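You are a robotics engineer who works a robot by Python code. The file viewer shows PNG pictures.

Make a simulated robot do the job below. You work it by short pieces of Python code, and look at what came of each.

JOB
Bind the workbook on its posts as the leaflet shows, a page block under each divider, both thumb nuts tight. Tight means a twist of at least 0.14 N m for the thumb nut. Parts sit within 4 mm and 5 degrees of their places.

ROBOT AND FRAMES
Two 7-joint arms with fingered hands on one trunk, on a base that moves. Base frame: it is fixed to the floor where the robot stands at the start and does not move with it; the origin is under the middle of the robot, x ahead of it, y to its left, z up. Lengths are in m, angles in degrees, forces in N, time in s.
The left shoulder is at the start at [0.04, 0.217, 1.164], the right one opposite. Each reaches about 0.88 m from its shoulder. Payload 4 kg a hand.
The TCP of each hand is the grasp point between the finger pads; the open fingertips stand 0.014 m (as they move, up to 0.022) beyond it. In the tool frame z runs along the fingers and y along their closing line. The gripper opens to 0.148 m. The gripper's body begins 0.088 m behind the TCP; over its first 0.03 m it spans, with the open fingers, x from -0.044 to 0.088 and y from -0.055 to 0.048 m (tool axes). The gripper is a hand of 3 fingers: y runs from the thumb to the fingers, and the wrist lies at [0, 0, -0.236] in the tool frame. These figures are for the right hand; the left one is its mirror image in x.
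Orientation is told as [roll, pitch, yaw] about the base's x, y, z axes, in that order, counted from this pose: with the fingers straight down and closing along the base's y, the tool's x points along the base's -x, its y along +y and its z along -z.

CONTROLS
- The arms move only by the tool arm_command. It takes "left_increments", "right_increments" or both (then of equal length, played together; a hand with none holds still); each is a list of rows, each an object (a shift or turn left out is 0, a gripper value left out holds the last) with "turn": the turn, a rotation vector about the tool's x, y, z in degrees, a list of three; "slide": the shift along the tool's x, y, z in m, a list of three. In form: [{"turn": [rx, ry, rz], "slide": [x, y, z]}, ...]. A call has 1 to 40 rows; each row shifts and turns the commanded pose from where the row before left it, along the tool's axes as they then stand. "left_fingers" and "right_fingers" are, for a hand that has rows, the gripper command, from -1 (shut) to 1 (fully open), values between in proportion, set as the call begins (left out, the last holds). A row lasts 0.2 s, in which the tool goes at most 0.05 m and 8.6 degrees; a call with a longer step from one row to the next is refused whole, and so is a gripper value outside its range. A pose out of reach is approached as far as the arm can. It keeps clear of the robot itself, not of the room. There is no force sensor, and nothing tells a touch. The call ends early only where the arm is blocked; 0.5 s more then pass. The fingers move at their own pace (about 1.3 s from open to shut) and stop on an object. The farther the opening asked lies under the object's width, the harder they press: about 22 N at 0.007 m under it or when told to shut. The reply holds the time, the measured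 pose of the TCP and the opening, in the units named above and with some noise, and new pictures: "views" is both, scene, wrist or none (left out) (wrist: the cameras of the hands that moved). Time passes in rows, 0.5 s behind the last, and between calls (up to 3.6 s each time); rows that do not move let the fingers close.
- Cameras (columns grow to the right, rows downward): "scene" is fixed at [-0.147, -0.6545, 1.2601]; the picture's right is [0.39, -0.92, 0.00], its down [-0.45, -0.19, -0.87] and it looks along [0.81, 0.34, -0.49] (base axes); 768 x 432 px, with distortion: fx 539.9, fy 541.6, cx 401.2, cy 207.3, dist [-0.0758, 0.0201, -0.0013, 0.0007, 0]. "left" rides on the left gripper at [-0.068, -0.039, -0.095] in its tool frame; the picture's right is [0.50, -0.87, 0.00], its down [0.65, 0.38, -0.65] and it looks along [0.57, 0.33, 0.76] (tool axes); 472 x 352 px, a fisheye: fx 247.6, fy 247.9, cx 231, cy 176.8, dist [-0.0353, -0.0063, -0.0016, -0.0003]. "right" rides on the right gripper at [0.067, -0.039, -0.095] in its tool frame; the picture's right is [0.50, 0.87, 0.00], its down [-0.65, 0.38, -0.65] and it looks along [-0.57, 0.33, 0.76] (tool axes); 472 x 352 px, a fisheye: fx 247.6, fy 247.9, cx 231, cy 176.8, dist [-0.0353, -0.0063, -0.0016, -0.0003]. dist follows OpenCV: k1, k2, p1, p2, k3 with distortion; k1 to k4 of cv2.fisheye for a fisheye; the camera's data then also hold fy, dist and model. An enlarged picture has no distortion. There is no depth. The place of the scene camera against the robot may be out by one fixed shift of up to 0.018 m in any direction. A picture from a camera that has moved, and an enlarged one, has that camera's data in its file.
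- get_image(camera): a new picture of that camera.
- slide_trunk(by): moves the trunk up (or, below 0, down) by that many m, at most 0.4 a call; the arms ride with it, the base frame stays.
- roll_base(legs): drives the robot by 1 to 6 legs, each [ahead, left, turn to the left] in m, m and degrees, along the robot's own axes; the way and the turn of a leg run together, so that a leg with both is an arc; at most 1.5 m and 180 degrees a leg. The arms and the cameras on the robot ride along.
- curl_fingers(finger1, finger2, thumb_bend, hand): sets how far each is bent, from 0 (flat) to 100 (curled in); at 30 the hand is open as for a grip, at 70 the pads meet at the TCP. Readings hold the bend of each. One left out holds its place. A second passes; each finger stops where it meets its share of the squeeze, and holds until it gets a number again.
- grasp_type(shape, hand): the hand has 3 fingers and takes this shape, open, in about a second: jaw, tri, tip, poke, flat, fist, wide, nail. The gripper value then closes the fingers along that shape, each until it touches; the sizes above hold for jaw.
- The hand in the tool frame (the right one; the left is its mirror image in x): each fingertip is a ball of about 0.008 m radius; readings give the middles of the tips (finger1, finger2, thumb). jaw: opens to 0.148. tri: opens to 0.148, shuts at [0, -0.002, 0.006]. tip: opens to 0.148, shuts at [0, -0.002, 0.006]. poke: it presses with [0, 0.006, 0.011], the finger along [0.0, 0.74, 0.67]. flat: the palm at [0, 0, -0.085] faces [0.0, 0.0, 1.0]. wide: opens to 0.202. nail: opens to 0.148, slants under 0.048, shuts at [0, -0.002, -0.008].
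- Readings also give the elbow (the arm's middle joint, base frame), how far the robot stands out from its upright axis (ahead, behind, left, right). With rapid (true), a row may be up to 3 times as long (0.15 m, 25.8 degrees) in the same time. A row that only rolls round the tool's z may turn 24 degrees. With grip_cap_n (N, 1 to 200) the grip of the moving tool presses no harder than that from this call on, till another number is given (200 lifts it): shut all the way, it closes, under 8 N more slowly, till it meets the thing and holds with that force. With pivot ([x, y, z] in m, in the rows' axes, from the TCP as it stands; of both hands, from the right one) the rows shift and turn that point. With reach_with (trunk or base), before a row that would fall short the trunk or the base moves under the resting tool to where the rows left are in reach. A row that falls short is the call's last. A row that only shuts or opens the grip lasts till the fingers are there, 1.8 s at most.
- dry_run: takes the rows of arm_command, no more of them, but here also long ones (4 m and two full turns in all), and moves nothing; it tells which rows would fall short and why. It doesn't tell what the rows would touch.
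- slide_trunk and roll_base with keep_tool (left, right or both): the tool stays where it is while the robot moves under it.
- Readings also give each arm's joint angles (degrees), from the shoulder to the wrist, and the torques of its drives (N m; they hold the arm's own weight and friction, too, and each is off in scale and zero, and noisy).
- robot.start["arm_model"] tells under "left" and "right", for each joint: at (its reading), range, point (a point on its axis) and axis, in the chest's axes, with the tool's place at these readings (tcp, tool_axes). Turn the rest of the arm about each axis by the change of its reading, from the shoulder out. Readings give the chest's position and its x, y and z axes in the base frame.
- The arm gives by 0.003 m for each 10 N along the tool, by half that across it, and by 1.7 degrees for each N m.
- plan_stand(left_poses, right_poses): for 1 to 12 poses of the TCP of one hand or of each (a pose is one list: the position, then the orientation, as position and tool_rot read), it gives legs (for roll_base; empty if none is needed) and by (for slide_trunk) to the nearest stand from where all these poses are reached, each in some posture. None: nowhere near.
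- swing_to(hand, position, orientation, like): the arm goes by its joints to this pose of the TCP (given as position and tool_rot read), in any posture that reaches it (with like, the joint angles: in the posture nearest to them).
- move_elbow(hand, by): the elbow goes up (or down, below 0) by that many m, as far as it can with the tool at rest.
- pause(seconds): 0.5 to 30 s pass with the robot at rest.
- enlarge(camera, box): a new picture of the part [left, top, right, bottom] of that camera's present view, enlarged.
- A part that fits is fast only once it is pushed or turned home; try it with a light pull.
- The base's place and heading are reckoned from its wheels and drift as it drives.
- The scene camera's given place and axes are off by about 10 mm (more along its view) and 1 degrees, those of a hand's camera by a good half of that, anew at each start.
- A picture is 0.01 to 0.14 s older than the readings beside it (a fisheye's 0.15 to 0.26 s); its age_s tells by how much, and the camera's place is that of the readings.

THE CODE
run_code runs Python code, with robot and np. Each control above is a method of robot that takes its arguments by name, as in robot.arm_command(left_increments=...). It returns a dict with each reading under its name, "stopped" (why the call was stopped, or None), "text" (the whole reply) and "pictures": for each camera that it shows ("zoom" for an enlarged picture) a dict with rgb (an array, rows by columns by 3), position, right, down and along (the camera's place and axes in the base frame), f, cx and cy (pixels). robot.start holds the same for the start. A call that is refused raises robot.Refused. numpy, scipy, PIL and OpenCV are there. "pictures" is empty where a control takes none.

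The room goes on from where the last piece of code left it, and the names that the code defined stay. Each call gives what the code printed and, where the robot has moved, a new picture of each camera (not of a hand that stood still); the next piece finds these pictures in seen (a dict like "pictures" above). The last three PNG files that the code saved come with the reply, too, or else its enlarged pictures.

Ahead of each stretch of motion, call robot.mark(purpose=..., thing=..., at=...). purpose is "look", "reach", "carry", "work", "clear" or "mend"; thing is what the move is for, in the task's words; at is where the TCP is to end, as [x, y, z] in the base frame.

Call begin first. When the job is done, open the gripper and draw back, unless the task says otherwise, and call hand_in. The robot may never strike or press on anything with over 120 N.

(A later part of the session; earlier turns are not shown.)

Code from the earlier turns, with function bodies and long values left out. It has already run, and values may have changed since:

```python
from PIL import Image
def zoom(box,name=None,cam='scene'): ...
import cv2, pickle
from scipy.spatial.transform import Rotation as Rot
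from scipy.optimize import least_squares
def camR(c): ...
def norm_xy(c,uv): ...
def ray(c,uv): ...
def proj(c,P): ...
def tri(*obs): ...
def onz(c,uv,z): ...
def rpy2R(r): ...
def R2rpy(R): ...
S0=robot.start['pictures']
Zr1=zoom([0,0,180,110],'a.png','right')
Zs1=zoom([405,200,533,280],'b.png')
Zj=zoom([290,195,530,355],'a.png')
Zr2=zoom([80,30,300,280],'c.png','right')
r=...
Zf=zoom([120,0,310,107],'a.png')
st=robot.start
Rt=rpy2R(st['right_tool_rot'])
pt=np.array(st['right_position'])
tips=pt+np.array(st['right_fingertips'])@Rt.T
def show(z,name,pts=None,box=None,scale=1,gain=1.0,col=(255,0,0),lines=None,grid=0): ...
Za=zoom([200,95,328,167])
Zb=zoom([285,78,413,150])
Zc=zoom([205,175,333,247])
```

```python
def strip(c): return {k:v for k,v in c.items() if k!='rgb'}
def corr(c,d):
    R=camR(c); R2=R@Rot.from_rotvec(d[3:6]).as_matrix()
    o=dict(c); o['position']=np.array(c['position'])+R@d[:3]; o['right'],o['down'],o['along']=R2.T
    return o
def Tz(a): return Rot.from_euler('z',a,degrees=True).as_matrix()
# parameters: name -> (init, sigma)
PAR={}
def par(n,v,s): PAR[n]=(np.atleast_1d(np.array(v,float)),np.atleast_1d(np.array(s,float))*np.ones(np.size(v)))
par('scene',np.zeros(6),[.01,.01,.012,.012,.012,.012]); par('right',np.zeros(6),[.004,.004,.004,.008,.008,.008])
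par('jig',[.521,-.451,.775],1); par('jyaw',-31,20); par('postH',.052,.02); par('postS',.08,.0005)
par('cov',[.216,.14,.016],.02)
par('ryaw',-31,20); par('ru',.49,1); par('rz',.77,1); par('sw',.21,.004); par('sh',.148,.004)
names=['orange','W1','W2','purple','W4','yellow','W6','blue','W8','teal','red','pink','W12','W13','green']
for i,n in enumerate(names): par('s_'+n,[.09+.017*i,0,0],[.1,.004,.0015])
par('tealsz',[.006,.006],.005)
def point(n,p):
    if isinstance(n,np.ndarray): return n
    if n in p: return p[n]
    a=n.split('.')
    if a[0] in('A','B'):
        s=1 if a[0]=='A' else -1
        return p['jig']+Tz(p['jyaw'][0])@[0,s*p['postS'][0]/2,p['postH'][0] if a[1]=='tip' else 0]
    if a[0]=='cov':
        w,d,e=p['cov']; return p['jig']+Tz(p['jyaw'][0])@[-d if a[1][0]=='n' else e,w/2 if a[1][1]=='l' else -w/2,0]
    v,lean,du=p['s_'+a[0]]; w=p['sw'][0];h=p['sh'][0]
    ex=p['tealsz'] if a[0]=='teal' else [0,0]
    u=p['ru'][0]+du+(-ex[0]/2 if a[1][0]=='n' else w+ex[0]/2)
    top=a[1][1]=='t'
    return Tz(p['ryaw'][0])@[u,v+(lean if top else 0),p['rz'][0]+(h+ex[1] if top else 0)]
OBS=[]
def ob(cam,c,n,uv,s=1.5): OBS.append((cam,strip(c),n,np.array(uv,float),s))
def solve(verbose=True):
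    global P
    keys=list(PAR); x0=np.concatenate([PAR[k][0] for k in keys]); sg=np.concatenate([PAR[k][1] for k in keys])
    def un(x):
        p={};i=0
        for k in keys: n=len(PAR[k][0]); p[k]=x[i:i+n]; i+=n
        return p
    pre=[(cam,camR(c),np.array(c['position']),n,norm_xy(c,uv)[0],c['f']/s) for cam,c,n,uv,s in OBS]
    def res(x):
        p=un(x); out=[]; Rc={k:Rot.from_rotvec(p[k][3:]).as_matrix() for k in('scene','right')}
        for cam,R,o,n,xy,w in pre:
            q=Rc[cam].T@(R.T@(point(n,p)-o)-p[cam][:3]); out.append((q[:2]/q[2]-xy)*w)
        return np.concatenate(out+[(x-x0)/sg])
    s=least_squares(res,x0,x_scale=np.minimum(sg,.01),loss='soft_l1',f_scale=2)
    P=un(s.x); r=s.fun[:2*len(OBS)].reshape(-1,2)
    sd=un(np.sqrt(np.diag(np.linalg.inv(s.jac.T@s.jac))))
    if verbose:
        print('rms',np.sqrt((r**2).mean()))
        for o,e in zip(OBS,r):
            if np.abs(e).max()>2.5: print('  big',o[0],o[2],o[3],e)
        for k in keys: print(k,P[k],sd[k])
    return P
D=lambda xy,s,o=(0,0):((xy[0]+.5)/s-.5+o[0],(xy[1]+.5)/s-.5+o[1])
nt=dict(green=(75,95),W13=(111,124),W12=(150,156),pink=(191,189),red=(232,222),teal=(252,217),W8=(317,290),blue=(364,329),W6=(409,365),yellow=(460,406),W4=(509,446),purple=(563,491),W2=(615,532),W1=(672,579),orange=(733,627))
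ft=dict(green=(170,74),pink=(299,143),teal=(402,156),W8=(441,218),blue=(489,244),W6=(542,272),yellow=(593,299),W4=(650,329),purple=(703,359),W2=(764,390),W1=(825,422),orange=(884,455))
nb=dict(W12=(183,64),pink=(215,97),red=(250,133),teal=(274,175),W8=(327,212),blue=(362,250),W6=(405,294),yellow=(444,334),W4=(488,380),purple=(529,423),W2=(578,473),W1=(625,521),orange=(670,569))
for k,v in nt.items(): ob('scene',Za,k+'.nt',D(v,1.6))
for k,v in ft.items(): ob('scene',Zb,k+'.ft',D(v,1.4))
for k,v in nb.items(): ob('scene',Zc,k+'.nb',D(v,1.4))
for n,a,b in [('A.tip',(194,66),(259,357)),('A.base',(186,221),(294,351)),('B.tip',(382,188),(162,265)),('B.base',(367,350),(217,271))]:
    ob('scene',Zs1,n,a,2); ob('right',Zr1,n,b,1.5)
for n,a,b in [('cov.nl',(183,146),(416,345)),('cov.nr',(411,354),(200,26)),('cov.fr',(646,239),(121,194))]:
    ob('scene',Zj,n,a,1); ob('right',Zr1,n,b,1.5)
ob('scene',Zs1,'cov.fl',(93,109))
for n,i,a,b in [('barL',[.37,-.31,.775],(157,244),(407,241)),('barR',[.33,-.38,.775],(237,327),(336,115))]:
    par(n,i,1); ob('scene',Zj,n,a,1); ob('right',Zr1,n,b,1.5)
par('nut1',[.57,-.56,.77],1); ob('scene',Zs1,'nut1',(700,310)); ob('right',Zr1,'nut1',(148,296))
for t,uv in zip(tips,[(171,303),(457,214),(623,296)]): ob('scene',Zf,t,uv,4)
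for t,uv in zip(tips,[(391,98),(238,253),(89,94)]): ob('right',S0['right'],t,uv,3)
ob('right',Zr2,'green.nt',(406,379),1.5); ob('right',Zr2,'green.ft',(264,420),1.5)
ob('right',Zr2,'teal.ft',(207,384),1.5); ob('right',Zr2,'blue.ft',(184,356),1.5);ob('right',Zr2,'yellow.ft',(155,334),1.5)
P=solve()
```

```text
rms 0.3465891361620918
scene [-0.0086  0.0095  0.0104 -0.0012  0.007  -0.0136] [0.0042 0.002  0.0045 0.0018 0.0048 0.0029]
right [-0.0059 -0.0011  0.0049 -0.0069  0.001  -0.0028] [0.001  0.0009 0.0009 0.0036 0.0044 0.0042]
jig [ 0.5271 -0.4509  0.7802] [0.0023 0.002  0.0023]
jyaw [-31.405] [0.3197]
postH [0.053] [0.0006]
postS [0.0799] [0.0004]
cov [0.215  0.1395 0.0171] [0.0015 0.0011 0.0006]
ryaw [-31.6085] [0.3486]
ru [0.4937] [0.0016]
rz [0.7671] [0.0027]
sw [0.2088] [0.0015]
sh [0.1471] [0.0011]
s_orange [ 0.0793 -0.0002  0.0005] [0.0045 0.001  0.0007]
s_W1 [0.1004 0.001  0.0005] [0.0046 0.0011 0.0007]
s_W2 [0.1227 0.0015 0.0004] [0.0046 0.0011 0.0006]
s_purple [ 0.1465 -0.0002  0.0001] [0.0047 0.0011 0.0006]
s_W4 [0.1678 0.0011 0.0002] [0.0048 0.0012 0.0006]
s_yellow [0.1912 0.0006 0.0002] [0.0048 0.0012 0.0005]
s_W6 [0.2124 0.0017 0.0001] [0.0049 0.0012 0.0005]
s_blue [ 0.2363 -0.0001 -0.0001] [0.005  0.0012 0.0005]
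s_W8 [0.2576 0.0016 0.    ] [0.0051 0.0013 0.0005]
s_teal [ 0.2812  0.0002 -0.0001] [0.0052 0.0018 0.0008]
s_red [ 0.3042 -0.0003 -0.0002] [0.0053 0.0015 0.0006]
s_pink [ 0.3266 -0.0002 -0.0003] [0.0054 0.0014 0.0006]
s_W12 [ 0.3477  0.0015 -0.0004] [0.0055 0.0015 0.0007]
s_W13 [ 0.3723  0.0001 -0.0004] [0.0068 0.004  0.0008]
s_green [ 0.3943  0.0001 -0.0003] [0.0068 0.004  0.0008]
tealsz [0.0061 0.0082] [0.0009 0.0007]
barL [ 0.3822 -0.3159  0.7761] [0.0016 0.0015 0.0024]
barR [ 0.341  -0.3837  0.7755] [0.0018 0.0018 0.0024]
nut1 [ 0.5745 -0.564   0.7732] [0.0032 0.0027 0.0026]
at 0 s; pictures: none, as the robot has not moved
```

```python
YAW=-31.5
def uv(p): return np.asarray(p)@Tz(YAW)
def xy(p): return Tz(YAW)@np.asarray(p,float)
def C(c,cam): return corr(c,P[cam])
sc=C(S0['scene'],'scene'); rc=C(S0['right'],'right'); lc=S0['left']
print('floor line scene',[uv(onz(sc,q,0)) for q in[(243,420),(300,392),(345,368),(222,428)]])
print('floor line right',[uv(onz(rc,q,0)) for q in[(271,74),(330,50),(385,35)]])
print('floor line left',[uv(onz(lc,q,0)) for q in[(196,10),(195,60),(197,120),(199,170)]])
print('table',[uv(onz(sc,q,.762)) for q in[(200,178),(415,421),(652,277)]])
print('right table corner',uv(onz(rc,(291,178),.762)))
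print('nuts',[uv(onz(sc,q,.773)) for q in[(527,258),(594,260)]])
print('washers',[uv(onz(sc,q,.768)) for q in[(442,364),(464,349)]])
print('lamp base',uv(onz(sc,(722,335),.78)))
print('leaflet foot',[uv(onz(sc,q,.763)) for q in[(473,250),(410,211)]])
print('posts',uv(point('A.tip',P)),uv(point('B.tip',P)),'bar',uv(P['barL']),uv(P['barR']))
print('cov',[uv(point('cov.'+k,P)) for k in('nl','nr','fr','fl')])
o,d=ray(sc,(554,78)); v0=uv(onz(sc,(473,250),.763))[1]; o=uv(o);d=uv(d); print('leaflet top right',o+d*(v0-o[1])/d[1])
print('base rim',[uv(onz(lc,q,0.1)) for q in[(228,50),(240,25),(280,7),(320,15),(240,100)]])
Zl=zoom([190,0,400,250],'a.png','left')
```

```text
floor line scene [array([0.4561, 0.4375, 0.    ]), array([0.6345, 0.4391, 0.    ]), array([0.7935, 0.4468, 0.    ]), array([0.3974, 0.4441, 0.    ])]
floor line right [array([0.4092, 0.4383, 0.    ]), array([0.0834, 0.4362, 0.    ]), array([-0.2622,  0.4503,  0.    ])]
floor line left [array([0.2189, 0.4206, 0.    ]), array([-0.0392,  0.4293,  0.    ]), array([-0.3795,  0.4318,  0.    ]), array([-0.7326,  0.439 ,  0.    ])]
table [array([0.4584, 0.4054, 0.762 ]), array([ 0.4607, -0.3197,  0.762 ]), array([ 0.9172, -0.3197,  0.762 ])]
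right table corner [0.461 0.403 0.762]
nuts [array([ 0.7828, -0.1823,  0.773 ]), array([ 0.8657, -0.247 ,  0.773 ])]
washers [array([ 0.5347, -0.2753,  0.768 ]), array([ 0.5735, -0.2714,  0.768 ])]
lamp base [ 0.8524 -0.4577  0.78  ]
leaflet foot [array([ 0.7392, -0.1065,  0.763 ]), array([0.731 , 0.0538, 0.763 ])]
posts [ 0.6849 -0.0691  0.8332] [ 0.6851 -0.149   0.8332] bar [ 0.4909 -0.0696  0.7761] [ 0.4912 -0.149   0.7755]
cov [array([ 0.5454, -0.0018,  0.7802]), array([ 0.5457, -0.2167,  0.7802]), array([ 0.7022, -0.2165,  0.7802]), array([ 0.7019, -0.0015,  0.7802])]
leaflet top right [ 0.8791 -0.1065  1.024 ]
base rim [array([0.0321, 0.2694, 0.1   ]), array([0.1509, 0.2212, 0.1   ]), array([0.2497, 0.0558, 0.1   ]), array([ 0.2417, -0.1257,  0.1   ]), array([-0.2143,  0.2077,  0.1   ])]
at 0 s; pictures: a.png
```

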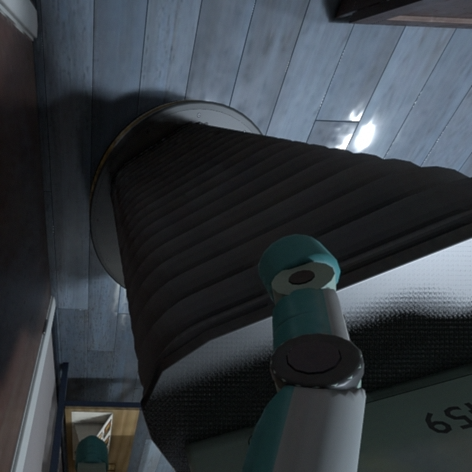

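```python
AM=robot.start['arm_model']
def fk(q,hand='right'):
    m=AM[hand]; R=np.eye(3); t=np.zeros(3); pts=[];axs=[]
    for i in range(7):
        a=np.array(m['axis'][i]); a/=np.linalg.norm(a); p=np.array(m['point'][i])
        pts.append(R@p+t); axs.append(R@a)
        Ri=Rot.from_rotvec(a*np.radians(q[i]-m['at'][i])).as_matrix()
        t=R@(p-Ri@p)+t; R=R@Ri
    return R@np.array(m['tcp'])+t, R@np.array(m['tool_axes']).T, np.array(pts), np.array(axs)
RG=np.array(AM['right']['range'])
def ikstep(q,p,R,it=30,k=0.05):
    q=np.array(q,float); mid=RG.mean(1); hw=(RG[:,1]-RG[:,0])/2
    for _ in range(it):
        pp,RR,pts,axs=fk(q)
        e=np.r_[p-pp,0.3*Rot.from_matrix(R@RR.T).as_rotvec()]
        J=np.vstack([np.cross(axs,pp-pts).T,0.3*axs.T])
        Ji=J.T@np.linalg.inv(J@J.T+1e-4*np.eye(6))
        g=-k*((q-mid)/hw)**5
        dq=Ji@e+(np.eye(7)-Ji@J)@g
        dq*=min(1,0.2/np.abs(dq).max())
        q=np.clip(q+np.degrees(dq),RG[:,0],RG[:,1])
    return q,np.linalg.norm(e),pts
ex,ey,ez=np.eye(3)
def Rx(a): return Rot.from_euler('x',a,degrees=True).as_matrix()
def Ry(a): return Rot.from_euler('y',a,degrees=True).as_matrix()
# table-frame tool orientations (columns = tool axes)
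R_RACK=np.array([[1,0,0],[0,-1,0],[0,0,-1.]]).T
R_JIG=np.array([[0,-1,0],[0,0,-1],[1,0,0.]]).T
def interp(p0,Ra,p1,Rb,n):
    w=Rot.from_matrix(Ra.T@Rb).as_rotvec()
    return [(np.array(p0)+(np.array(p1)-p0)*s,Ra@Rot.from_rotvec(w*s).as_matrix()) for s in np.linspace(0,1,n+1)[1:]]
def simulate(bu,bv,head,zc,way,q,pr=True):
    Rb=Tz(head); o=np.array([bu,bv,zc])+Rb@[0.008,0,0]
    pp,RR,_,_=fk(q); cur=(o+Rb@pp,Rb@RR); worst=0
    for nm,p,R in way:
        for a,b in interp(*cur,p,R,8):
            q,e,pts=ikstep(q,Rb.T@(a-o),Rb.T@b,it=6); worst=max(worst,e)
        q,e,pts=ikstep(q,Rb.T@(p-o),Rb.T@R,it=15)
        cur=(np.array(p),R)
        if pr: print('%-8s'%nm,np.round(q),'err %.4f'%e,'elbow',np.round(o+Rb@pts[3],2),'wrist',np.round(o+Rb@pts[5],2))
    return q
way=[('hov',[.599,.1,.96],R_RACK),('W1',[.599,.1,.9],R_RACK),('lift',[.599,.1,1.08],R_RACK),('jig',[.56,-.11,.86],R_JIG@Rx(-10)),('jiglow',[.56,-.11,.81],R_JIG@Rx(-10)),('back',[.52,-.11,.82],R_JIG@Rx(-10)),
 ('hov',[.599,.39,.98],Rx(8)@R_RACK),('green',[.599,.39,.9],Rx(8)@R_RACK),('lift',[.599,.39,1.08],Rx(8)@R_RACK),('jig',[.56,-.11,.86],R_JIG@Rx(-10))]
way=[(a,np.array(b),c) for a,b,c in way]
print((R_JIG@Rx(-10))[:,2],(Rx(8)@R_RACK)[:,2])
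for stand in [(0,0,31.5,1.164),(0.02,0.02,60,1.164),(0.05,0.05,45,1.164),(0.03,0.05,55,1.25)]:
    print(stand); simulate(*stand,way,AM['right']['at'])
```

```text
[ 0.9848  0.     -0.1736] [ 0.      0.1392 -0.9903]
(0, 0, 31.5, 1.164)
hov      [ 103.   36. -107.   84. -109.   99.  -43.] err 0.0000 elbow [ 0.51 -0.16  1.23] wrist [0.6 0.1 1.2]
W1       [  96.   36. -106.   84. -112.   94.  -39.] err 0.0000 elbow [ 0.52 -0.16  1.19] wrist [0.6  0.1  1.14]
lift     [ 115.   33. -107.   78. -106.  112.  -53.] err 0.0000 elbow [ 0.49 -0.16  1.29] wrist [0.6  0.1  1.32]
jig      [  96.   -8. -147.  144. -164.  135.  166.] err 0.2417 elbow [0.42 0.08 1.18] wrist [0.22 0.04 1.  ]
jiglow   [  89.  -15. -147.  144. -164.  132.  172.] err 0.3008 elbow [0.39 0.11 1.13] wrist [0.17 0.03 0.98]
back     [  84.  -19. -147.  144. -164.  138.  172.] err 0.2768 elbow [0.37 0.13 1.11] wrist [0.15 0.03 0.97]
hov      [  95.  -17. -129.    3.  -73.  101.  -71.] err 0.0378 elbow [0.39 0.11 1.2 ] wrist [0.57 0.33 1.22]
green    [  91.  -13. -126.   14.  -74.   87.  -61.] err 0.0372 elbow [0.37 0.13 1.14] wrist [0.57 0.33 1.14]
lift     [ 104.  -17. -128.    3.  -75.  110.  -74.] err 0.0518 elbow [0.38 0.11 1.25] wrist [0.56 0.32 1.31]
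jig      [  96.  -19. -147.  144. -164.  125. -172.] err 0.3381 elbow [0.37 0.13 1.18] wrist [0.18 0.05 1.  ]
(0.02, 0.02, 60, 1.164)
hov      [ 107.   85. -103.  116. -124.  114.  -37.] err 0.0000 elbow [ 0.57 -0.18  1.18] wrist [0.6 0.1 1.2]
W1       [  90.   85.  -96.  116. -124.  102.  -31.] err 0.0000 elbow [ 0.57 -0.18  1.16] wrist [0.6  0.1  1.14]
lift     [ 120.   80.  -96.  109. -134.  144.  -56.] err 0.0000 elbow [ 0.58 -0.16  1.21] wrist [0.6  0.1  1.32]
jig      [  80.   30. -147.  144. -164.  152.  169.] err 0.2480 elbow [0.55 0.11 1.09] wrist [0.31 0.1  0.95]
jiglow   [  64.   11. -147.  144. -164.  152.  172.] err 0.2530 elbow [0.43 0.2  0.98] wrist [0.19 0.06 0.92]
back     [  57.    6. -147.  144. -164.  159.  172.] err 0.2273 elbow [0.4  0.19 0.95] wrist [0.16 0.04 0.92]
hov      [ 111.   40. -122.   74.  -93.   83.  -27.] err 0.0000 elbow [0.56 0.09 1.26] wrist [0.6  0.36 1.21]
green    [  96.   43. -108.   74. -106.   83.  -24.] err 0.0000 elbow [0.57 0.08 1.19] wrist [0.6  0.36 1.13]
lift     [ 113.   40. -106.   68. -107.  107.  -38.] err 0.0000 elbow [0.55 0.08 1.28] wrist [0.6  0.36 1.31]
jig      [  74.   17. -147.  144. -164.  154.  172.] err 0.2314 elbow [0.48 0.19 1.05] wrist [0.24 0.1  0.94]
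(0.05, 0.05, 45, 1.164)
hov      [ 107.   66. -106.  115. -117.  105.  -30.] err 0.0000 elbow [ 0.58 -0.18  1.21] wrist [0.6 0.1 1.2]
W1       [  95.   66. -103.  115. -121.   99.  -27.] err 0.0000 elbow [ 0.59 -0.18  1.17] wrist [0.6  0.1  1.14]
lift     [ 121.   63. -103.  108. -115.  124.  -43.] err 0.0000 elbow [ 0.57 -0.17  1.26] wrist [0.6  0.1  1.32]
jig      [  76.    0. -147.  144. -164.  154.  172.] err 0.2408 elbow [0.48 0.18 1.06] wrist [0.23 0.09 0.95]
jiglow   [  68.   -5. -147.  144. -164.  152.  172.] err 0.2723 elbow [0.43 0.19 1.01] wrist [0.19 0.07 0.94]
back     [  62.   -8. -147.  144. -164.  159.  172.] err 0.2495 elbow [0.4  0.19 0.97] wrist [0.16 0.05 0.94]
hov      [ 111.   20. -124.   69.  -83.   78.  -29.] err 0.0000 elbow [0.54 0.09 1.28] wrist [0.6  0.36 1.21]
green    [  96.   24. -110.   70. -101.   81.  -24.] err 0.0000 elbow [0.56 0.09 1.19] wrist [0.6  0.36 1.13]
lift     [ 111.   21. -105.   63. -100.  103.  -38.] err 0.0000 elbow [0.54 0.08 1.29] wrist [0.6  0.36 1.31]
jig      [  73.   -4. -147.  144. -164.  155.  172.] err 0.2526 elbow [0.44 0.2  1.04] wrist [0.21 0.08 0.95]
(0.03, 0.05, 55, 1.25)
hov      [  92.   81. -104.  117. -124.   95.  -28.] err 0.0000 elbow [ 0.57 -0.17  1.25] wrist [0.6 0.1 1.2]
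W1       [  77.   79.  -97.  114. -126.   86.  -24.] err 0.0000 elbow [ 0.58 -0.16  1.23] wrist [0.6  0.1  1.14]
lift     [  99.   81.  -88.  116. -127.  124.  -42.] err 0.0000 elbow [ 0.57 -0.17  1.27] wrist [0.6  0.1  1.32]
jig      [  64.    8. -147.  144. -164.  149.  172.] err 0.2745 elbow [0.45 0.2  1.07] wrist [0.2  0.08 1.01]
jiglow   [  59.    8. -147.  134. -164.  145.  172.] err 0.2936 elbow [0.43 0.19 1.04] wrist [0.18 0.08 0.96]
back     [  54.    3. -147.  135. -164.  151.  172.] err 0.2736 elbow [0.4  0.19 1.02] wrist [0.15 0.06 0.97]
hov      [ 104.   36. -126.   78.  -90.   69.  -20.] err 0.0000 elbow [0.57 0.1  1.31] wrist [0.6  0.36 1.21]
green    [  87.   38. -109.   74. -106.   72.  -19.] err 0.0000 elbow [0.57 0.1  1.23] wrist [0.6  0.36 1.13]
lift     [ 104.   40. -105.   77. -107.   95.  -28.] err 0.0000 elbow [0.57 0.08 1.32] wrist [0.6  0.36 1.31]
jig      [  63.    7. -147.  144. -164.  149.  172.] err 0.2795 elbow [0.44 0.2  1.06] wrist [0.19 0.08 1.01]
at 0 s; pictures: none, as the robot has not moved
```

```python
m=AM['right']; _A=[np.array(a)/np.linalg.norm(a) for a in m['axis']]; _Pp=[np.array(a) for a in m['point']]
_K=[np.array([[0,-a[2],a[1]],[a[2],0,-a[0]],[-a[1],a[0],0]]) for a in _A]; _K2=[k@k for k in _K]; _at=np.array(m['at'])
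_tcp=np.array(m['tcp']); _u,_s,_vt=np.linalg.svd(np.array(m['tool_axes']).T); _TR=_u@_vt; I3=np.eye(3)
def fk(q):
    R=I3; t=np.zeros(3); pts=np.zeros((7,3));axs=np.zeros((7,3)); d=np.radians(np.asarray(q)-_at); s=np.sin(d); c=1-np.cos(d)
    for i in range(7):
        p=_Pp[i]; pts[i]=R@p+t; axs[i]=R@_A[i]
        Ri=I3+s[i]*_K[i]+c[i]*_K2[i]
        t=R@(p-Ri@p)+t; R=R@Ri
    return R@_tcp+t,R@_TR,pts,axs
rng=np.random.default_rng(0)
def allsol(stand,p,R,n=60):
    bu,bv,head,zc=stand; Rb=Tz(head); o=np.array([bu,bv,zc])+Rb@[0.008,0,0]; out=[]
    for _ in range(n):
        q=rng.uniform(RG[:,0],RG[:,1]); q,e,pts=ikstep(q,Rb.T@(p-o),Rb.T@R,it=45,k=0)
        if e<1e-3: out.append((q,o+Rb@pts[3]))
    out.sort(key=lambda a:(a[0][5]>0,a[0][0]))
    return out
import time;t0=time.time()
stand=(0.02,0.02,50,1.25)
for nm,p,R in [way[1],way[2],way[4],way[7]]:
    print(nm)
    for q,el in allsol(stand,p,R,40): print('  ',np.round(q),np.round(el,2))
print(time.time()-t0)
```

```text
W1
   [  33.   56.  -32.  105.  111. -130. -142.] [ 0.53 -0.17  1.08]
   [  52.  -15.   61.  105.    4. -148.  127.] [0.35 0.18 1.04]
   [  57.  -17.   69.  105.  -11. -136.  113.] [0.35 0.2  1.07]
   [ 79. -20.  98. 105. -47. -98.  83.] [0.36 0.24 1.18]
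   [ 85. -19. 106. 105. -55. -89.  78.] [0.37 0.24 1.21]
   [102. -10. 130. 105. -77. -60.  66.] [0.41 0.22 1.31]
   [  42.   61.  -46.  105. -149.  117.  -45.] [ 0.54 -0.17  1.12]
   [  44.   62.  -49.  105. -147.  115.  -43.] [ 0.55 -0.17  1.13]
   [  44.   63.  -50.  105. -147.  114.  -42.] [ 0.55 -0.17  1.13]
   [  54.  -16.   64.  105.   65.  143. -172.] [0.35 0.19 1.05]
   [  68.  -20.   84.  105.   71.  115. -162.] [0.35 0.23 1.13]
   [  82.  -19.  101.  105.   73.   94. -156.] [0.37 0.24 1.2 ]
   [  84.   67. -104.  105. -123.   85.  -24.] [ 0.57 -0.16  1.23]
   [  85.   66. -105.  105. -122.   85.  -24.] [ 0.57 -0.16  1.23]
   [  87.  -18.  109.  105.   73.   85. -154.] [0.38 0.24 1.23]
   [ 112.   57. -147.  105. -103.   59.  -15.] [ 0.57 -0.12  1.31]
   [ 112.   57. -147.  105. -103.   59.  -15.] [ 0.57 -0.12  1.31]
   [ 112.   57. -147.  105. -102.   59.  -15.] [ 0.57 -0.12  1.31]
lift
   [ -66.  112.   71.  108.  135. -110. -146.] [ 0.56 -0.18  1.31]
   [-31. 145.  -0. 108. 151. -53. 168.] [ 0.49 -0.08  1.49]
   [  65.   62.  -42.  108.  157. -161. -109.] [ 0.57 -0.15  1.19]
   [  81.  -17.   65.  108.  -26. -150.  113.] [0.38 0.24 1.21]
   [  81.  -17.   66.  108.  -28. -148.  111.] [0.38 0.24 1.21]
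   [  81.  -17.   66.  108.  -29. -148.  111.] [0.38 0.24 1.21]
   [  86.  -19.   73.  108.  -42. -134.  101.] [0.37 0.24 1.24]
   [108. -20. 102. 108. -76. -95.  84.] [0.36 0.23 1.36]
   [ 131.   -8.  134.  108. -113.  -59.   87.] [0.38 0.15 1.48]
   [-38. 124.  28. 108. -91.  81. -31.] [ 0.54 -0.16  1.41]
   [  68.   64.  -48.  108. -156.  152.  -63.] [ 0.57 -0.15  1.2 ]
   [  75.   66.  -58.  108. -145.  141.  -55.] [ 0.57 -0.16  1.22]
   [ 77. -15.  61. 108.  20. 164. 157.] [0.39 0.23 1.19]
   [  80.   67.  -64.  108. -140.  136.  -51.] [ 0.57 -0.17  1.23]
   [  83.   68.  -69.  108. -136.  133.  -48.] [ 0.57 -0.17  1.24]
   [  91.  -20.   80.  108.   42.  124. -172.] [0.37 0.25 1.27]
   [ 109.   68. -103.  108. -119.  113.  -38.] [ 0.57 -0.18  1.3 ]
   [ 112.   68. -107.  108. -117.  111.  -37.] [ 0.56 -0.18  1.3 ]
   [ 124.  -13.  124.  108.   42.   71. -136.] [0.37 0.19 1.44]
   [ 136.   -3.  141.  108.   28.   52. -115.] [0.39 0.12 1.5 ]
   [ 136.   61. -142.  108.  -99.   90.  -31.] [ 0.55 -0.17  1.38]
   [ 139.   58. -147.  108.  -95.   86.  -31.] [ 0.54 -0.16  1.39]
jiglow
   [-40.  16.   4. 112. -59. -60. -59.] [ 0.17 -0.31  0.96]
   [-40.  29.  -9. 112. -48. -79. -47.] [ 0.23 -0.34  0.98]
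   [ -34.   44.  -27.  112.  -32. -102.  -30.] [ 0.32 -0.34  1.01]
   [-23. -20.  47. 112.  13.  -2. 172.] [ 0.06 -0.11  0.92]
   [-20. -23.  51. 112.  71.  -6. 113.] [ 0.06 -0.08  0.92]
   [-20. -23.  51. 112.  72.  -6. 113.] [ 0.06 -0.08  0.92]
   [ -11.   58.  -65.  112.   -0. -135.    3.] [ 0.42 -0.3   1.04]
   [  -6.   59.  -71.  112.    5. -140.    8.] [ 0.43 -0.29  1.04]
   [  -4.   59.  -75.  112.    9. -143.   12.] [ 0.44 -0.28  1.04]
   [  -2.   60.  -77.  112.   11. -145.   14.] [ 0.44 -0.28  1.04]
   [  14.   60.  -99.  112.   36. -164.   39.] [ 0.47 -0.24  1.05]
   [ 35. -23. 128. 112.  94. -83. 100.] [0.24 0.13 0.96]
   [ 149.  133.  147.  112.  -27. -109.  -25.] [ 0.34 -0.34  1.02]
   [ 170.  122.  114.  112.    1. -136.    4.] [ 0.42 -0.29  1.04]
   [ 170.  122.  114.  112.    1. -136.    4.] [ 0.42 -0.29  1.04]
   [-26. -18.  42. 112. 111.   6.  72.] [ 0.06 -0.13  0.92]
   [-24. -20.  46. 112. 164.   2.  19.] [ 0.06 -0.11  0.92]
   [ 13.  60. -98. 112.  68. 163.  71.] [ 0.47 -0.24  1.05]
   [ 14.  60. -99. 112.  67. 164.  70.] [ 0.47 -0.24  1.05]
   [168. 122. 116. 112.  79. 135.  81.] [ 0.42 -0.3   1.04]
green
   [  55.    5.   -8.   55.   62. -130. -167.] [0.44 0.14 1.07]
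   [  59.   15.  -33.   55.   80. -120. -161.] [0.48 0.11 1.09]
   [  61.  -16.   43.   55.    4. -121.  159.] [0.36 0.21 1.1 ]
   [ 80. -23.  95.  55. -53. -91. 132.] [0.35 0.25 1.19]
   [ 56.  -7.  18.  55. 119. 130. -97.] [0.39 0.18 1.07]
   [ 56.  -8.  22.  55. 116. 129. -98.] [0.39 0.19 1.07]
   [  63.   19.  -47.   55. -164.  112.  -53.] [0.5  0.1  1.11]
   [  63.   19.  -47.   55. -164.  112.  -53.] [0.5  0.1  1.11]
   [  80.   25.  -93.   55. -116.   84.  -33.] [0.53 0.09 1.19]
   [  83.   25. -100.   55. -109.   80.  -32.] [0.53 0.1  1.2 ]
   [  86.   24. -108.   55. -101.   75.  -31.] [0.53 0.1  1.22]
   [  95.   19. -134.   55.  -72.   60.  -32.] [0.51 0.12 1.26]
   [  96.   18. -137.   55.  -69.   59.  -32.] [0.51 0.13 1.27]
   [  97.   16. -142.   55.  -62.   57.  -34.] [0.51 0.13 1.27]
   [  97.   16. -144.   55.  -60.   56.  -34.] [0.51 0.13 1.27]
   [ 98. -12. 147.  55.  38.  59. -85.] [0.4  0.23 1.28]
2.0496902465820312
at 0 s; pictures: none, as the robot has not moved
```

```python
def margin(q): return np.minimum(q-RG[:,0],RG[:,1]-q).min()
def run_path(stand,way,q,k=0.1,pr=False):
    bu,bv,head,zc=stand; Rb=Tz(head); o=np.array([bu,bv,zc])+Rb@[0.008,0,0]
    nm,p,R=way[0]; q,e,pts=ikstep(q,Rb.T@(p-o),Rb.T@R,it=60,k=k); cur=(p,R); worst=e; mm=margin(q); cl=1
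    for nm,p,R in way[1:]:
        for a,b in interp(*cur,p,R,6):
            q,e,pts=ikstep(q,Rb.T@(a-o),Rb.T@b,it=6,k=k); worst=max(worst,e); mm=min(mm,margin(q)); cl=min(cl,np.hypot(*pts[5][:2]))
        cur=(p,R)
        if pr: print('%-8s'%nm,np.round(q),'err %.4f'%e,'elbow',np.round(o+Rb@pts[3],2),'wrist',np.round(o+Rb@pts[5],2))
    return worst,mm,cl
A_=np.array
def cyc(v,t=0): return [('hov',A_([.599,v,.96]),Rx(t)@R_RACK),('grip',A_([.599,v,.9]),Rx(t)@R_RACK),('lift',A_([.599,v,1.07]),Rx(t)@R_RACK),('jig',A_([.56,-.11,.87]),R_JIG@Rx(-10)),('jiglow',A_([.56,-.11,.81]),R_JIG@Rx(-10)),('back',A_([.52,-.11,.82]),R_JIG@Rx(-10)),('up',A_([.54,-.05,1.0]),R_JIG@Rx(-40))]
W=cyc(.1)+cyc(.39,8)
q0=[33,56,-32,105,111,-130,-142]
res=[]
for bu in(0,.05):
  for bv in(0,.05):
    for head in(31.5,45,60):
      for zc in(1.2,1.26,1.32):
        res.append(((bu,bv,head,zc),run_path((bu,bv,head,zc),W,q0)))
for a,b in res: print(a,np.round(b,3))
```

```text
(0, 0, 31.5, 1.2) [0.125 0.    0.303]
(0, 0, 31.5, 1.26) [0.131 0.    0.303]
(0, 0, 31.5, 1.32) [1.59  0.    0.129]
(0, 0, 45, 1.2) [0.247 0.    0.305]
(0, 0, 45, 1.26) [0.096 0.    0.305]
(0, 0, 45, 1.32) [0.119 0.    0.305]
(0, 0, 60, 1.2) [0.478 0.    0.17 ]
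(0, 0, 60, 1.26) [0.146 0.    0.307]
(0, 0, 60, 1.32) [0.072 0.    0.307]
(0, 0.05, 31.5, 1.2) [0.172 0.    0.326]
(0, 0.05, 31.5, 1.26) [0.113 0.    0.326]
(0, 0.05, 31.5, 1.32) [0.133 0.    0.326]
(0, 0.05, 45, 1.2) [0.57  0.    0.327]
(0, 0.05, 45, 1.26) [0.109 0.    0.327]
(0, 0.05, 45, 1.32) [0.041 0.    0.327]
(0, 0.05, 60, 1.2) [0.393 0.    0.155]
(0, 0.05, 60, 1.26) [0.362 0.    0.187]
(0, 0.05, 60, 1.32) [0.071 0.    0.329]
(0.05, 0, 31.5, 1.2) [1.492 0.    0.129]
(0.05, 0, 31.5, 1.26) [1.519 0.    0.13 ]
(0.05, 0, 31.5, 1.32) [0.104 0.    0.258]
(0.05, 0, 45, 1.2) [0.189 0.    0.26 ]
(0.05, 0, 45, 1.26) [0.147 0.    0.26 ]
(0.05, 0, 45, 1.32) [0.077 0.    0.26 ]
(0.05, 0, 60, 1.2) [0.362 0.    0.119]
(0.05, 0, 60, 1.26) [0.214 0.    0.262]
(0.05, 0, 60, 1.32) [0.125 0.    0.262]
(0.05, 0.05, 31.5, 1.2) [0.227 0.    0.284]
(0.05, 0.05, 31.5, 1.26) [0.147 0.    0.284]
(0.05, 0.05, 31.5, 1.32) [0.066 0.    0.284]
(0.05, 0.05, 45, 1.2) [0.224 0.    0.285]
(0.05, 0.05, 45, 1.26) [0.18  0.    0.285]
(0.05, 0.05, 45, 1.32) [0.1   0.    0.285]
(0.05, 0.05, 60, 1.2) [0.585 0.    0.109]
(0.05, 0.05, 60, 1.26) [0.438 0.    0.121]
(0.05, 0.05, 60, 1.32) [0.124 0.    0.287]
at 0 s; pictures: none, as the robot has not moved
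```

```python
for stand in[(0,0.05,45,1.32),(0.03,0.05,45,1.33)]:
    print(stand); print(run_path(stand,W,q0,pr=True))
```

```text
(0, 0.05, 45, 1.32)
grip     [  37.   54.  -46.   94.   97. -110. -161.] err 0.0000 elbow [ 0.5  -0.16  1.15] wrist [0.6  0.1  1.14]
lift     [  64.   62.  -57.  104.  126. -128. -143.] err 0.0000 elbow [ 0.53 -0.17  1.25] wrist [0.6  0.1  1.31]
jig      [ -13.   58.  -57.  107.  -14. -117.  -10.] err 0.0000 elbow [ 0.37 -0.3   1.11] wrist [ 0.33 -0.11  0.91]
jiglow   [ -13.   50.  -55.   92.  -23. -107.  -10.] err 0.0000 elbow [ 0.34 -0.29  1.07] wrist [ 0.33 -0.11  0.85]
back     [ -20.   47.  -50.   98.  -27. -110.  -13.] err 0.0000 elbow [ 0.31 -0.3   1.06] wrist [ 0.29 -0.11  0.86]
up       [ -20.   68.  -18.  144.   41. -125.  -37.] err 0.0411 elbow [ 0.4  -0.33  1.18] wrist [ 0.38 -0.05  1.14]
hov      [  64.   16.  -51.   49.   88. -107. -168.] err 0.0001 elbow [0.47 0.11 1.18] wrist [0.6  0.36 1.19]
grip     [  63.   14.  -58.   40.   86.  -93. -172.] err 0.0285 elbow [0.46 0.12 1.17] wrist [0.6  0.36 1.13]
lift     [  75.   20.  -57.   56.  105. -119. -155.] err 0.0000 elbow [0.5  0.1  1.25] wrist [0.6  0.36 1.3 ]
jig      [ -20.   55.  -47.  107.  -21. -110.  -17.] err 0.0000 elbow [ 0.35 -0.31  1.1 ] wrist [ 0.33 -0.11  0.91]
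jiglow   [ -17.   48.  -48.   92.  -28. -102.  -14.] err 0.0000 elbow [ 0.33 -0.29  1.06] wrist [ 0.33 -0.11  0.85]
back     [ -23.   45.  -45.   98.  -31. -106.  -16.] err 0.0000 elbow [ 0.3  -0.3   1.06] wrist [ 0.29 -0.11  0.86]
up       [ -23.   64.  -12.  144.   40. -124.  -43.] err 0.0412 elbow [ 0.39 -0.33  1.16] wrist [ 0.38 -0.05  1.13]
(np.float64(0.041182627808671414), np.float64(0.0), np.float64(0.32735100997759464))
(0.03, 0.05, 45, 1.33)
grip     [  36.   55.  -50.  100.   96. -106. -156.] err 0.0000 elbow [ 0.52 -0.17  1.16] wrist [0.6  0.1  1.14]
lift     [  63.   64.  -60.  110.  125. -124. -139.] err 0.0000 elbow [ 0.56 -0.17  1.26] wrist [0.6  0.1  1.31]
jig      [ -15.   55.  -58.  107.  -15. -121.   -8.] err 0.0000 elbow [ 0.38 -0.3   1.1 ] wrist [ 0.33 -0.11  0.91]
jiglow   [ -15.   47.  -56.   92.  -24. -110.   -8.] err 0.0000 elbow [ 0.35 -0.28  1.07] wrist [ 0.33 -0.11  0.85]
back     [ -22.   44.  -50.   97.  -29. -112.  -12.] err 0.0000 elbow [ 0.32 -0.3   1.06] wrist [ 0.29 -0.11  0.86]
up       [ -25.   58.  -15.  144.   36. -129.  -43.] err 0.0635 elbow [ 0.39 -0.33  1.14] wrist [ 0.38 -0.05  1.12]
hov      [  61.   17.  -50.   58.   88. -110. -161.] err 0.0001 elbow [0.5  0.1  1.17] wrist [0.6  0.36 1.19]
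grip     [  60.   16.  -58.   50.   85.  -95. -169.] err 0.0001 elbow [0.49 0.1  1.16] wrist [0.6  0.36 1.13]
lift     [  74.   21.  -60.   65.  107. -119. -148.] err 0.0000 elbow [0.53 0.09 1.25] wrist [0.6  0.36 1.3 ]
jig      [ -19.   53.  -53.  107.  -19. -117.  -12.] err 0.0000 elbow [ 0.37 -0.31  1.1 ] wrist [ 0.33 -0.11  0.91]
jiglow   [ -17.   46.  -52.   92.  -28. -107.  -11.] err 0.0000 elbow [ 0.34 -0.29  1.07] wrist [ 0.33 -0.11  0.85]
back     [ -24.   43.  -47.   97.  -32. -109.  -14.] err 0.0000 elbow [ 0.31 -0.3   1.06] wrist [ 0.29 -0.11  0.86]
up       [ -26.   56.  -13.  144.   35. -128.  -46.] err 0.0637 elbow [ 0.38 -0.33  1.13] wrist [ 0.38 -0.05  1.12]
(np.float64(0.0636910672533041), np.float64(0.0), np.float64(0.30185952517484615))
at 0 s; pictures: none, as the robot has not moved
```

```python
def half(Ra,Rb,s): return Ra@Rot.from_rotvec(s*Rot.from_matrix(Ra.T@Rb).as_rotvec()).as_matrix()
RJ=R_JIG@Rx(-10)
def cyc(v,t=0): 
    Rr=Rx(t)@R_RACK
    return [('hov',A_([.599,v,.96]),Rr),('grip',A_([.599,v,.9]),Rr),('lift',A_([.599,v,1.07]),Rr),('jig',A_([.56,-.11,.87]),RJ),('jiglow',A_([.56,-.11,.81]),RJ),('back',A_([.525,-.11,.82]),RJ),('up',A_([.6,-.04,.96]),half(RJ,Rr,.5))]
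W=cyc(.1)+cyc(.39,8)+cyc(.08)
res=[]
for bu in(0,.03,.06):
  for bv in(0.02,):
    for head in(45,55,65,75):
      for zc in(1.26,1.32):
        res.append(((bu,bv,head,zc),run_path((bu,bv,head,zc),W,q0)))
for a,b in res: print(a,np.round(b,3))
```

```text
(0, 0.02, 45, 1.26) [0.018 0.    0.318]
(0, 0.02, 45, 1.32) [0.092 0.    0.318]
(0, 0.02, 55, 1.26) [0.792 0.    0.155]
(0, 0.02, 55, 1.32) [0.047 0.    0.319]
(0, 0.02, 65, 1.26) [0.585 0.    0.162]
(0, 0.02, 65, 1.32) [0.054 0.    0.32 ]
(0, 0.02, 75, 1.26) [0.49  0.    0.342]
(0, 0.02, 75, 1.32) [0.085 0.    0.322]
(0.03, 0.02, 45, 1.26) [0.034 0.    0.291]
(0.03, 0.02, 45, 1.32) [0.012 0.    0.291]
(0.03, 0.02, 55, 1.26) [0.819 0.    0.128]
(0.03, 0.02, 55, 1.32) [0.056 0.    0.292]
(0.03, 0.02, 65, 1.26) [0.524 0.    0.136]
(0.03, 0.02, 65, 1.32) [0.101 0.    0.294]
(0.03, 0.02, 75, 1.26) [0.738 0.    0.152]
(0.03, 0.02, 75, 1.32) [0.612 0.    0.295]
(0.06, 0.02, 45, 1.26) [0.085 0.    0.265]
(0.06, 0.02, 45, 1.32) [0.013 0.    0.265]
(0.06, 0.02, 55, 1.26) [1.004 0.    0.266]
(0.06, 0.02, 55, 1.32) [0.108 0.    0.266]
(0.06, 0.02, 65, 1.26) [0.485 0.    0.123]
(0.06, 0.02, 65, 1.32) [1.041 0.    0.267]
(0.06, 0.02, 75, 1.26) [0.886 0.    0.106]
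(0.06, 0.02, 75, 1.32) [0.661 0.    0.269]
at 0 s; pictures: none, as the robot has not moved
```

```python
def run_path(stand,way,q,k=0.1,pr=False):
    bu,bv,head,zc=stand; Rb=Tz(head); o=np.array([bu,bv,zc])+Rb@[0.008,0,0]
    nm,p,R=way[0]; q,e,pts=ikstep(q,Rb.T@(p-o),Rb.T@R,it=60,k=k); cur=(p,R); worst=e; mm=margin(q); cl=1
    for nm,p,R in way[1:]:
        mj=np.full(7,999.)
        for a,b in interp(*cur,p,R,6):
            q,e,pts=ikstep(q,Rb.T@(a-o),Rb.T@b,it=6,k=k); worst=max(worst,e); mm=min(mm,margin(q)); cl=min(cl,np.hypot(*pts[5][:2]))
            mj=np.minimum(mj,np.minimum(q-RG[:,0],RG[:,1]-q))
        cur=(p,R)
        if pr: print('%-8s'%nm,np.round(q),'err %.4f'%e,'elbow',np.round(o+Rb@pts[3],2),'min margin j%d %.0f'%(mj.argmin()+1,mj.min()))
    return worst,mm,cl
for stand in[(0.04,0.02,45,1.32),(0.03,0.02,55,1.33)]:
    print(stand); print(run_path(stand,W,q0,pr=True))
```

```text
(0.04, 0.02, 45, 1.32)
grip     [  43.   53.  -57.  100.   97. -107. -152.] err 0.0000 elbow [ 0.54 -0.17  1.16] min margin j7 20
lift     [  71.   60.  -67.  109.  126. -123. -135.] err 0.0000 elbow [ 0.58 -0.18  1.26] min margin j7 23
jig      [ -12.   53.  -61.  110.  -12. -126.  -10.] err 0.0000 elbow [ 0.4  -0.32  1.08] min margin j4 2
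jiglow   [ -13.   45.  -56.   95.  -23. -113.  -12.] err 0.0000 elbow [ 0.36 -0.3   1.05] min margin j4 36
back     [ -21.   41.  -49.  100.  -29. -113.  -17.] err 0.0000 elbow [ 0.33 -0.32  1.04] min margin j4 44
up       [  3.  87. -52. 138.  20. -75. -82.] err 0.0000 elbow [ 0.5  -0.34  1.28] min margin j4 6
hov      [  66.   14.  -59.   52.   92. -104. -162.] err 0.0001 elbow [0.51 0.09 1.19] min margin j4 9
grip     [  64.   11.  -62.   43.   87.  -93. -171.] err 0.0001 elbow [0.49 0.1  1.17] min margin j7 1
lift     [  76.   16.  -61.   58.  106. -118. -150.] err 0.0000 elbow [0.53 0.09 1.25] min margin j7 6
jig      [ -14.   52.  -57.  110.  -15. -123.  -13.] err 0.0000 elbow [ 0.39 -0.32  1.08] min margin j4 11
jiglow   [ -15.   44.  -54.   95.  -25. -112.  -14.] err 0.0000 elbow [ 0.36 -0.31  1.05] min margin j4 36
back     [ -21.   41.  -48.  100.  -31. -112.  -18.] err 0.0000 elbow [ 0.32 -0.32  1.04] min margin j4 44
up       [ -0.  88. -52. 137.  10. -70. -76.] err 0.0000 elbow [ 0.49 -0.35  1.29] min margin j4 7
hov      [  47.   59.  -56.  107.  107. -114. -146.] err 0.0000 elbow [ 0.55 -0.2   1.19] min margin j4 8
grip     [  42.   56.  -57.  102.   97. -105. -153.] err 0.0000 elbow [ 0.54 -0.19  1.17] min margin j7 19
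lift     [  69.   63.  -65.  112.  126. -123. -136.] err 0.0000 elbow [ 0.57 -0.2   1.26] min margin j7 22
jig      [ -11.   53.  -61.  110.  -12. -126.  -10.] err 0.0000 elbow [ 0.4  -0.32  1.08] min margin j4 2
jiglow   [ -13.   45.  -56.   95.  -23. -113.  -12.] err 0.0000 elbow [ 0.36 -0.3   1.05] min margin j4 36
back     [ -21.   42.  -50.  100.  -29. -113.  -17.] err 0.0000 elbow [ 0.33 -0.32  1.04] min margin j4 44
up       [  3.  87. -52. 138.  20. -75. -82.] err 0.0000 elbow [ 0.5  -0.34  1.28] min margin j4 6
(np.float64(9.882061828772671e-05), np.float64(1.0823097095881735), np.float64(0.28210039433460965))
(0.03, 0.02, 55, 1.33)
grip     [  23.   63.  -38.  104.   95. -103. -153.] err 0.0000 elbow [ 0.55 -0.17  1.17] min margin j7 19
lift     [  50.   73.  -46.  115.  125. -123. -136.] err 0.0000 elbow [ 0.58 -0.18  1.27] min margin j7 22
jig      [ -19.   55.  -60.  108.    1. -138.    9.] err 0.0000 elbow [ 0.43 -0.28  1.11] min margin j4 2
jiglow   [ -20.   46.  -54.   93.  -14. -122.    2.] err 0.0000 elbow [ 0.39 -0.27  1.07] min margin j6 29
back     [ -28.   41.  -46.   97.  -22. -120.   -5.] err 0.0000 elbow [ 0.35 -0.29  1.07] min margin j1 38
up       [-15.  98. -54. 137.   4. -75. -54.] err 0.0000 elbow [ 0.55 -0.26  1.35] min margin j4 7
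hov      [  59.   28.  -50.   64.   91. -109. -155.] err 0.0000 elbow [0.52 0.09 1.17] min margin j4 8
grip     [  57.   26.  -55.   57.   87.  -96. -164.] err 0.0001 elbow [0.51 0.09 1.16] min margin j7 8
lift     [  72.   32.  -59.   70.  108. -119. -144.] err 0.0000 elbow [0.55 0.09 1.25] min margin j7 12
jig      [ -24.   53.  -51.  108.   -8. -131.    1.] err 0.0000 elbow [ 0.41 -0.29  1.1 ] min margin j4 8
jiglow   [ -23.   44.  -48.   93.  -19. -117.   -3.] err 0.0000 elbow [ 0.38 -0.28  1.07] min margin j6 36
back     [ -29.   40.  -42.   97.  -26. -117.   -8.] err 0.0000 elbow [ 0.34 -0.29  1.06] min margin j1 37
up       [-20.  98. -53. 136.  -5. -75. -46.] err 0.0000 elbow [ 0.55 -0.26  1.35] min margin j4 8
hov      [ -61.  147.  -21.  112.   55.   10. -125.] err 0.0657 elbow [0.56 0.04 1.45] min margin j2 0
grip     [-66. 147. -12. 106.  29.   2. -98.] err 0.0350 elbow [0.56 0.05 1.43] min margin j1 0
lift     [-41. 147. -23. 117. -11.  20. -67.] err 0.0587 elbow [ 0.53 -0.01  1.54] min margin j2 0
jig      [ -38.   41.  -26.  108.  -33. -105.  -23.] err 0.0000 elbow [ 0.33 -0.32  1.09] min margin j2 1
jiglow   [ -32.   36.  -29.   93.  -38. -100.  -18.] err 0.0000 elbow [ 0.32 -0.3   1.06] min margin j1 29
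back     [ -35.   33.  -29.   97.  -40. -103.  -19.] err 0.0000 elbow [ 0.3  -0.31  1.06] min margin j1 31
up       [-34. 101. -38. 137.   3. -77. -47.] err 0.0000 elbow [ 0.56 -0.24  1.36] min margin j4 7
(np.float64(0.06570867981010997), np.float64(0.0), np.float64(0.29226739766695764))
at 0 s; pictures: none, as the robot has not moved
```

```python
stand=(0.035,0.01,48,1.32)
print(run_path(stand,W,q0,pr=True))
def chest(stand):
    bu,bv,head,zc=stand; Rb=Tz(head); return np.array([bu,bv,zc])+Rb@[0.008,0,0],Rb
o,Rb=chest(stand)
qh,e,_=ikstep(q0,Rb.T@(A_([.58,.1,1.05])-o),Rb.T@R_RACK,it=80,k=.1); print(qh,e)
o1,Rb1=chest((-0.002,-0.002,31.2,1.32))
qn=A_(AM['right']['at'])
for s in np.linspace(0,1,11):
    q=qn+(qh-qn)*s; p,R,pts,_=fk(q); print(np.round(o1+Rb1@p,3),np.round(Rb1@R[:,2],2),'elbow',np.round(o1+Rb1@pts[3],2))
p,R,_,_=fk(qh); print(xy(o1+Rb1@p),R2rpy(Tz(YAW)@Rb1@R))
```

```text
grip     [  41.   55.  -54.  100.   97. -106. -152.] err 0.0000 elbow [ 0.55 -0.17  1.16] min margin j7 20
lift     [  68.   63.  -64.  110.  126. -124. -135.] err 0.0000 elbow [ 0.58 -0.18  1.26] min margin j7 24
jig      [ -13.   53.  -60.  110.   -8. -129.   -7.] err 0.0000 elbow [ 0.41 -0.31  1.08] min margin j4 2
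jiglow   [ -15.   45.  -55.   95.  -20. -116.  -10.] err 0.0000 elbow [ 0.37 -0.3   1.05] min margin j4 36
back     [ -22.   41.  -48.  100.  -28. -115.  -16.] err 0.0000 elbow [ 0.33 -0.32  1.04] min margin j1 44
up       [ -2.  89. -50. 138.  19. -75. -77.] err 0.0000 elbow [ 0.51 -0.33  1.29] min margin j4 6
hov      [  66.   16.  -57.   52.   91. -105. -162.] err 0.0001 elbow [0.51 0.09 1.19] min margin j4 9
grip     [  63.   13.  -60.   43.   86.  -93. -171.] err 0.0001 elbow [0.49 0.1  1.17] min margin j7 1
lift     [  76.   19.  -59.   58.  106. -118. -149.] err 0.0000 elbow [0.53 0.09 1.25] min margin j7 6
jig      [ -16.   52.  -55.  110.  -12. -126.  -10.] err 0.0000 elbow [ 0.4  -0.32  1.08] min margin j4 10
jiglow   [ -16.   44.  -52.   95.  -23. -113.  -12.] err 0.0000 elbow [ 0.36 -0.31  1.05] min margin j4 36
back     [ -23.   40.  -46.  100.  -29. -113.  -17.] err 0.0000 elbow [ 0.33 -0.32  1.04] min margin j1 43
up       [ -6.  90. -50. 137.   8. -71. -71.] err 0.0000 elbow [ 0.51 -0.33  1.3 ] min margin j4 7
hov      [  43.   61.  -50.  107.  107. -115. -146.] err 0.0000 elbow [ 0.55 -0.2   1.19] min margin j4 8
grip     [  38.   58.  -52.  102.   97. -105. -153.] err 0.0000 elbow [ 0.54 -0.19  1.16] min margin j7 19
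lift     [  65.   66.  -61.  112.  126. -124. -136.] err 0.0000 elbow [ 0.57 -0.19  1.26] min margin j7 22
jig      [ -13.   53.  -60.  110.   -9. -129.   -7.] err 0.0000 elbow [ 0.41 -0.32  1.08] min margin j4 1
jiglow   [ -15.   45.  -54.   95.  -21. -116.  -10.] err 0.0000 elbow [ 0.37 -0.3   1.05] min margin j4 36
back     [ -22.   41.  -48.  100.  -28. -115.  -16.] err 0.0000 elbow [ 0.33 -0.32  1.04] min margin j1 44
up       [ -2.  89. -50. 138.  19. -75. -77.] err 0.0000 elbow [ 0.51 -0.33  1.29] min margin j4 6
(np.float64(9.610471501109443e-05), np.float64(1.3835546925212725), np.float64(0.2822963027844005))
[  69.4484   63.5176  -70.0115  113.3464  121.4953 -116.7152 -135.0043] 1.99890703189467e-05
[0.439 0.098 1.226] [ 0.01  0.   -1.  ] elbow [ 0.51 -0.16  1.39]
[0.385 0.131 1.224] [-0.3   0.2  -0.93] elbow [ 0.51 -0.18  1.37]
[0.334 0.169 1.263] [-0.59  0.42 -0.69] elbow [ 0.51 -0.2   1.35]
[0.322 0.206 1.334] [-0.7   0.64 -0.31] elbow [ 0.51 -0.21  1.34]
[0.371 0.235 1.401] [-0.55  0.83  0.05] elbow [ 0.51 -0.23  1.32]
[0.469 0.247 1.424] [-0.18  0.96  0.22] elbow [ 0.5  -0.25  1.31]
[0.576 0.232 1.379] [0.23 0.97 0.11] elbow [ 0.5  -0.27  1.3 ]
[0.645 0.184 1.281] [ 0.49  0.84 -0.23] elbow [ 0.49 -0.29  1.29]
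[0.653 0.109 1.17 ] [ 0.49  0.6  -0.63] elbow [ 0.48 -0.3   1.28]
[0.609 0.018 1.087] [ 0.28  0.3  -0.91] elbow [ 0.47 -0.32  1.27]
[ 0.546 -0.073  1.05 ] [ 0.  0. -1.] elbow [ 0.46 -0.34  1.27]
[ 0.427  -0.3477  1.05  ] [ -0.0009   0.0023 131.698 ]
at 0 s; pictures: none, as the robot has not moved
```

```python
LOG=[]
def brief(r):
    global last
    last=r; LOG.append({k:v for k,v in r.items() if k not in('pictures','text')})
    R=Tz(-YAW)@rpy2R(r['right_tool_rot'])
    print('t',r['t'],'stopped',r['stopped'],'uvz',uv(r['right_position']),'z-axis',np.round(R[:,2],3),'x-axis',np.round(R[:,0],3),'gap',r['right_finger_gap'],'\n  q',r['right_joint angles'],'tau',r['right_joint torques'],'chest',r['chest position'])
robot.mark(purpose='reach',thing='page block',at=list(xy([.599,.098,.9])))
r=robot.slide_trunk(by=0.156); brief(r)
V2=dict(r=r,full=robot.get_image(camera='right')['pictures']['right'],jig=zoom([0,30,150,160],cam='right'),rack=zoom([90,80,270,260],cam='right'))
try:
    r=robot.swing_to(hand='right',position=[0.427,-0.3477,1.05],orientation=[0,0,131.7],like=[float(x) for x in qh]); brief(r); print(r['text'])
except robot.Refused as e: print('refused',e)
```

```text
t 2.5 stopped None uvz [0.4419 0.101  1.2205] z-axis [-0.002  0.001 -1.   ] x-axis [-0.853 -0.522  0.002] gap 0.148 
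  q [100.4, 35.1, -77.2, 112.2, -122.2, 130.7, 122.5] tau [15.73, -1.0, 6.98, -0.6, 0.12, 0.34, -0.01] chest [0.0052, -0.0003, 1.3205]
t 10.3 stopped None uvz [ 0.5457 -0.073   1.0503] z-axis [ 0.002  0.001 -1.   ] x-axis [ 0.958 -0.287  0.002] gap 0.148 
  q [71.3, 64.5, -71.8, 114.6, 121.4, -115.6, -134.7] tau [12.39, 3.84, 6.46, 0.44, 0.05, 0.08, -0.07] chest [0.0052, -0.001, 1.3208]
t: 10.3
left_position: [0.2832, 0.1299, 1.2564]
left_tool_rot: [0.1, 0.1, -0.1]
left_finger_gap: 0.1477
left_shape: jaw
left_bend: [30.0, 30.0, 30.0]
left_fingertips: [[-0.0706, 0.0407, 0.0061], [0.0707, 0.0412, 0.0055], [0.0001, -0.0824, 0.0059]]
left_joint angles: [165.5, 19.3, -140.7, 135.9, 162.9, -57.7, 164.7]
left_joint torques: [7.99, -1.43, 3.22, -3.61, 0.08, 0.0, -0.02]
left_elbow: [0.1517, 0.3199, 1.6557]
right_position: [0.4271, -0.3474, 1.0503]
right_tool_rot: [-0.1, 0.1, 131.8]
right_finger_gap: 0.148
right_shape: jaw
right_bend: [30.0, 30.0, 30.0]
right_fingertips: [[0.0712, 0.0414, 0.0057], [-0.0707, 0.0407, 0.0059], [-0.0005, -0.0817, 0.0065]]
right_joint angles: [71.3, 64.5, -71.8, 114.6, 121.4, -115.6, -134.7]
right_joint torques: [12.39, 3.84, 6.46, 0.44, 0.05, 0.08, -0.07]
right_elbow: [0.2153, -0.535, 1.2696]
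trunk travel left (down, up): [-0.491, 0.015]
robot x, y, heading: [-0.0032, -0.0008, -0.3]
stands out: [0.531, 0.276, 0.391, 0.609]
chest position: [0.0052, -0.001, 1.3208]
chest axes: [[1.0, 0.0, -0.0033], [0.0, 1.0, 0.0011], [0.0033, -0.0011, 1.0]]
at 10 s; pictures: scene, right, left, 034_zoom.png, 035_zoom.png
```

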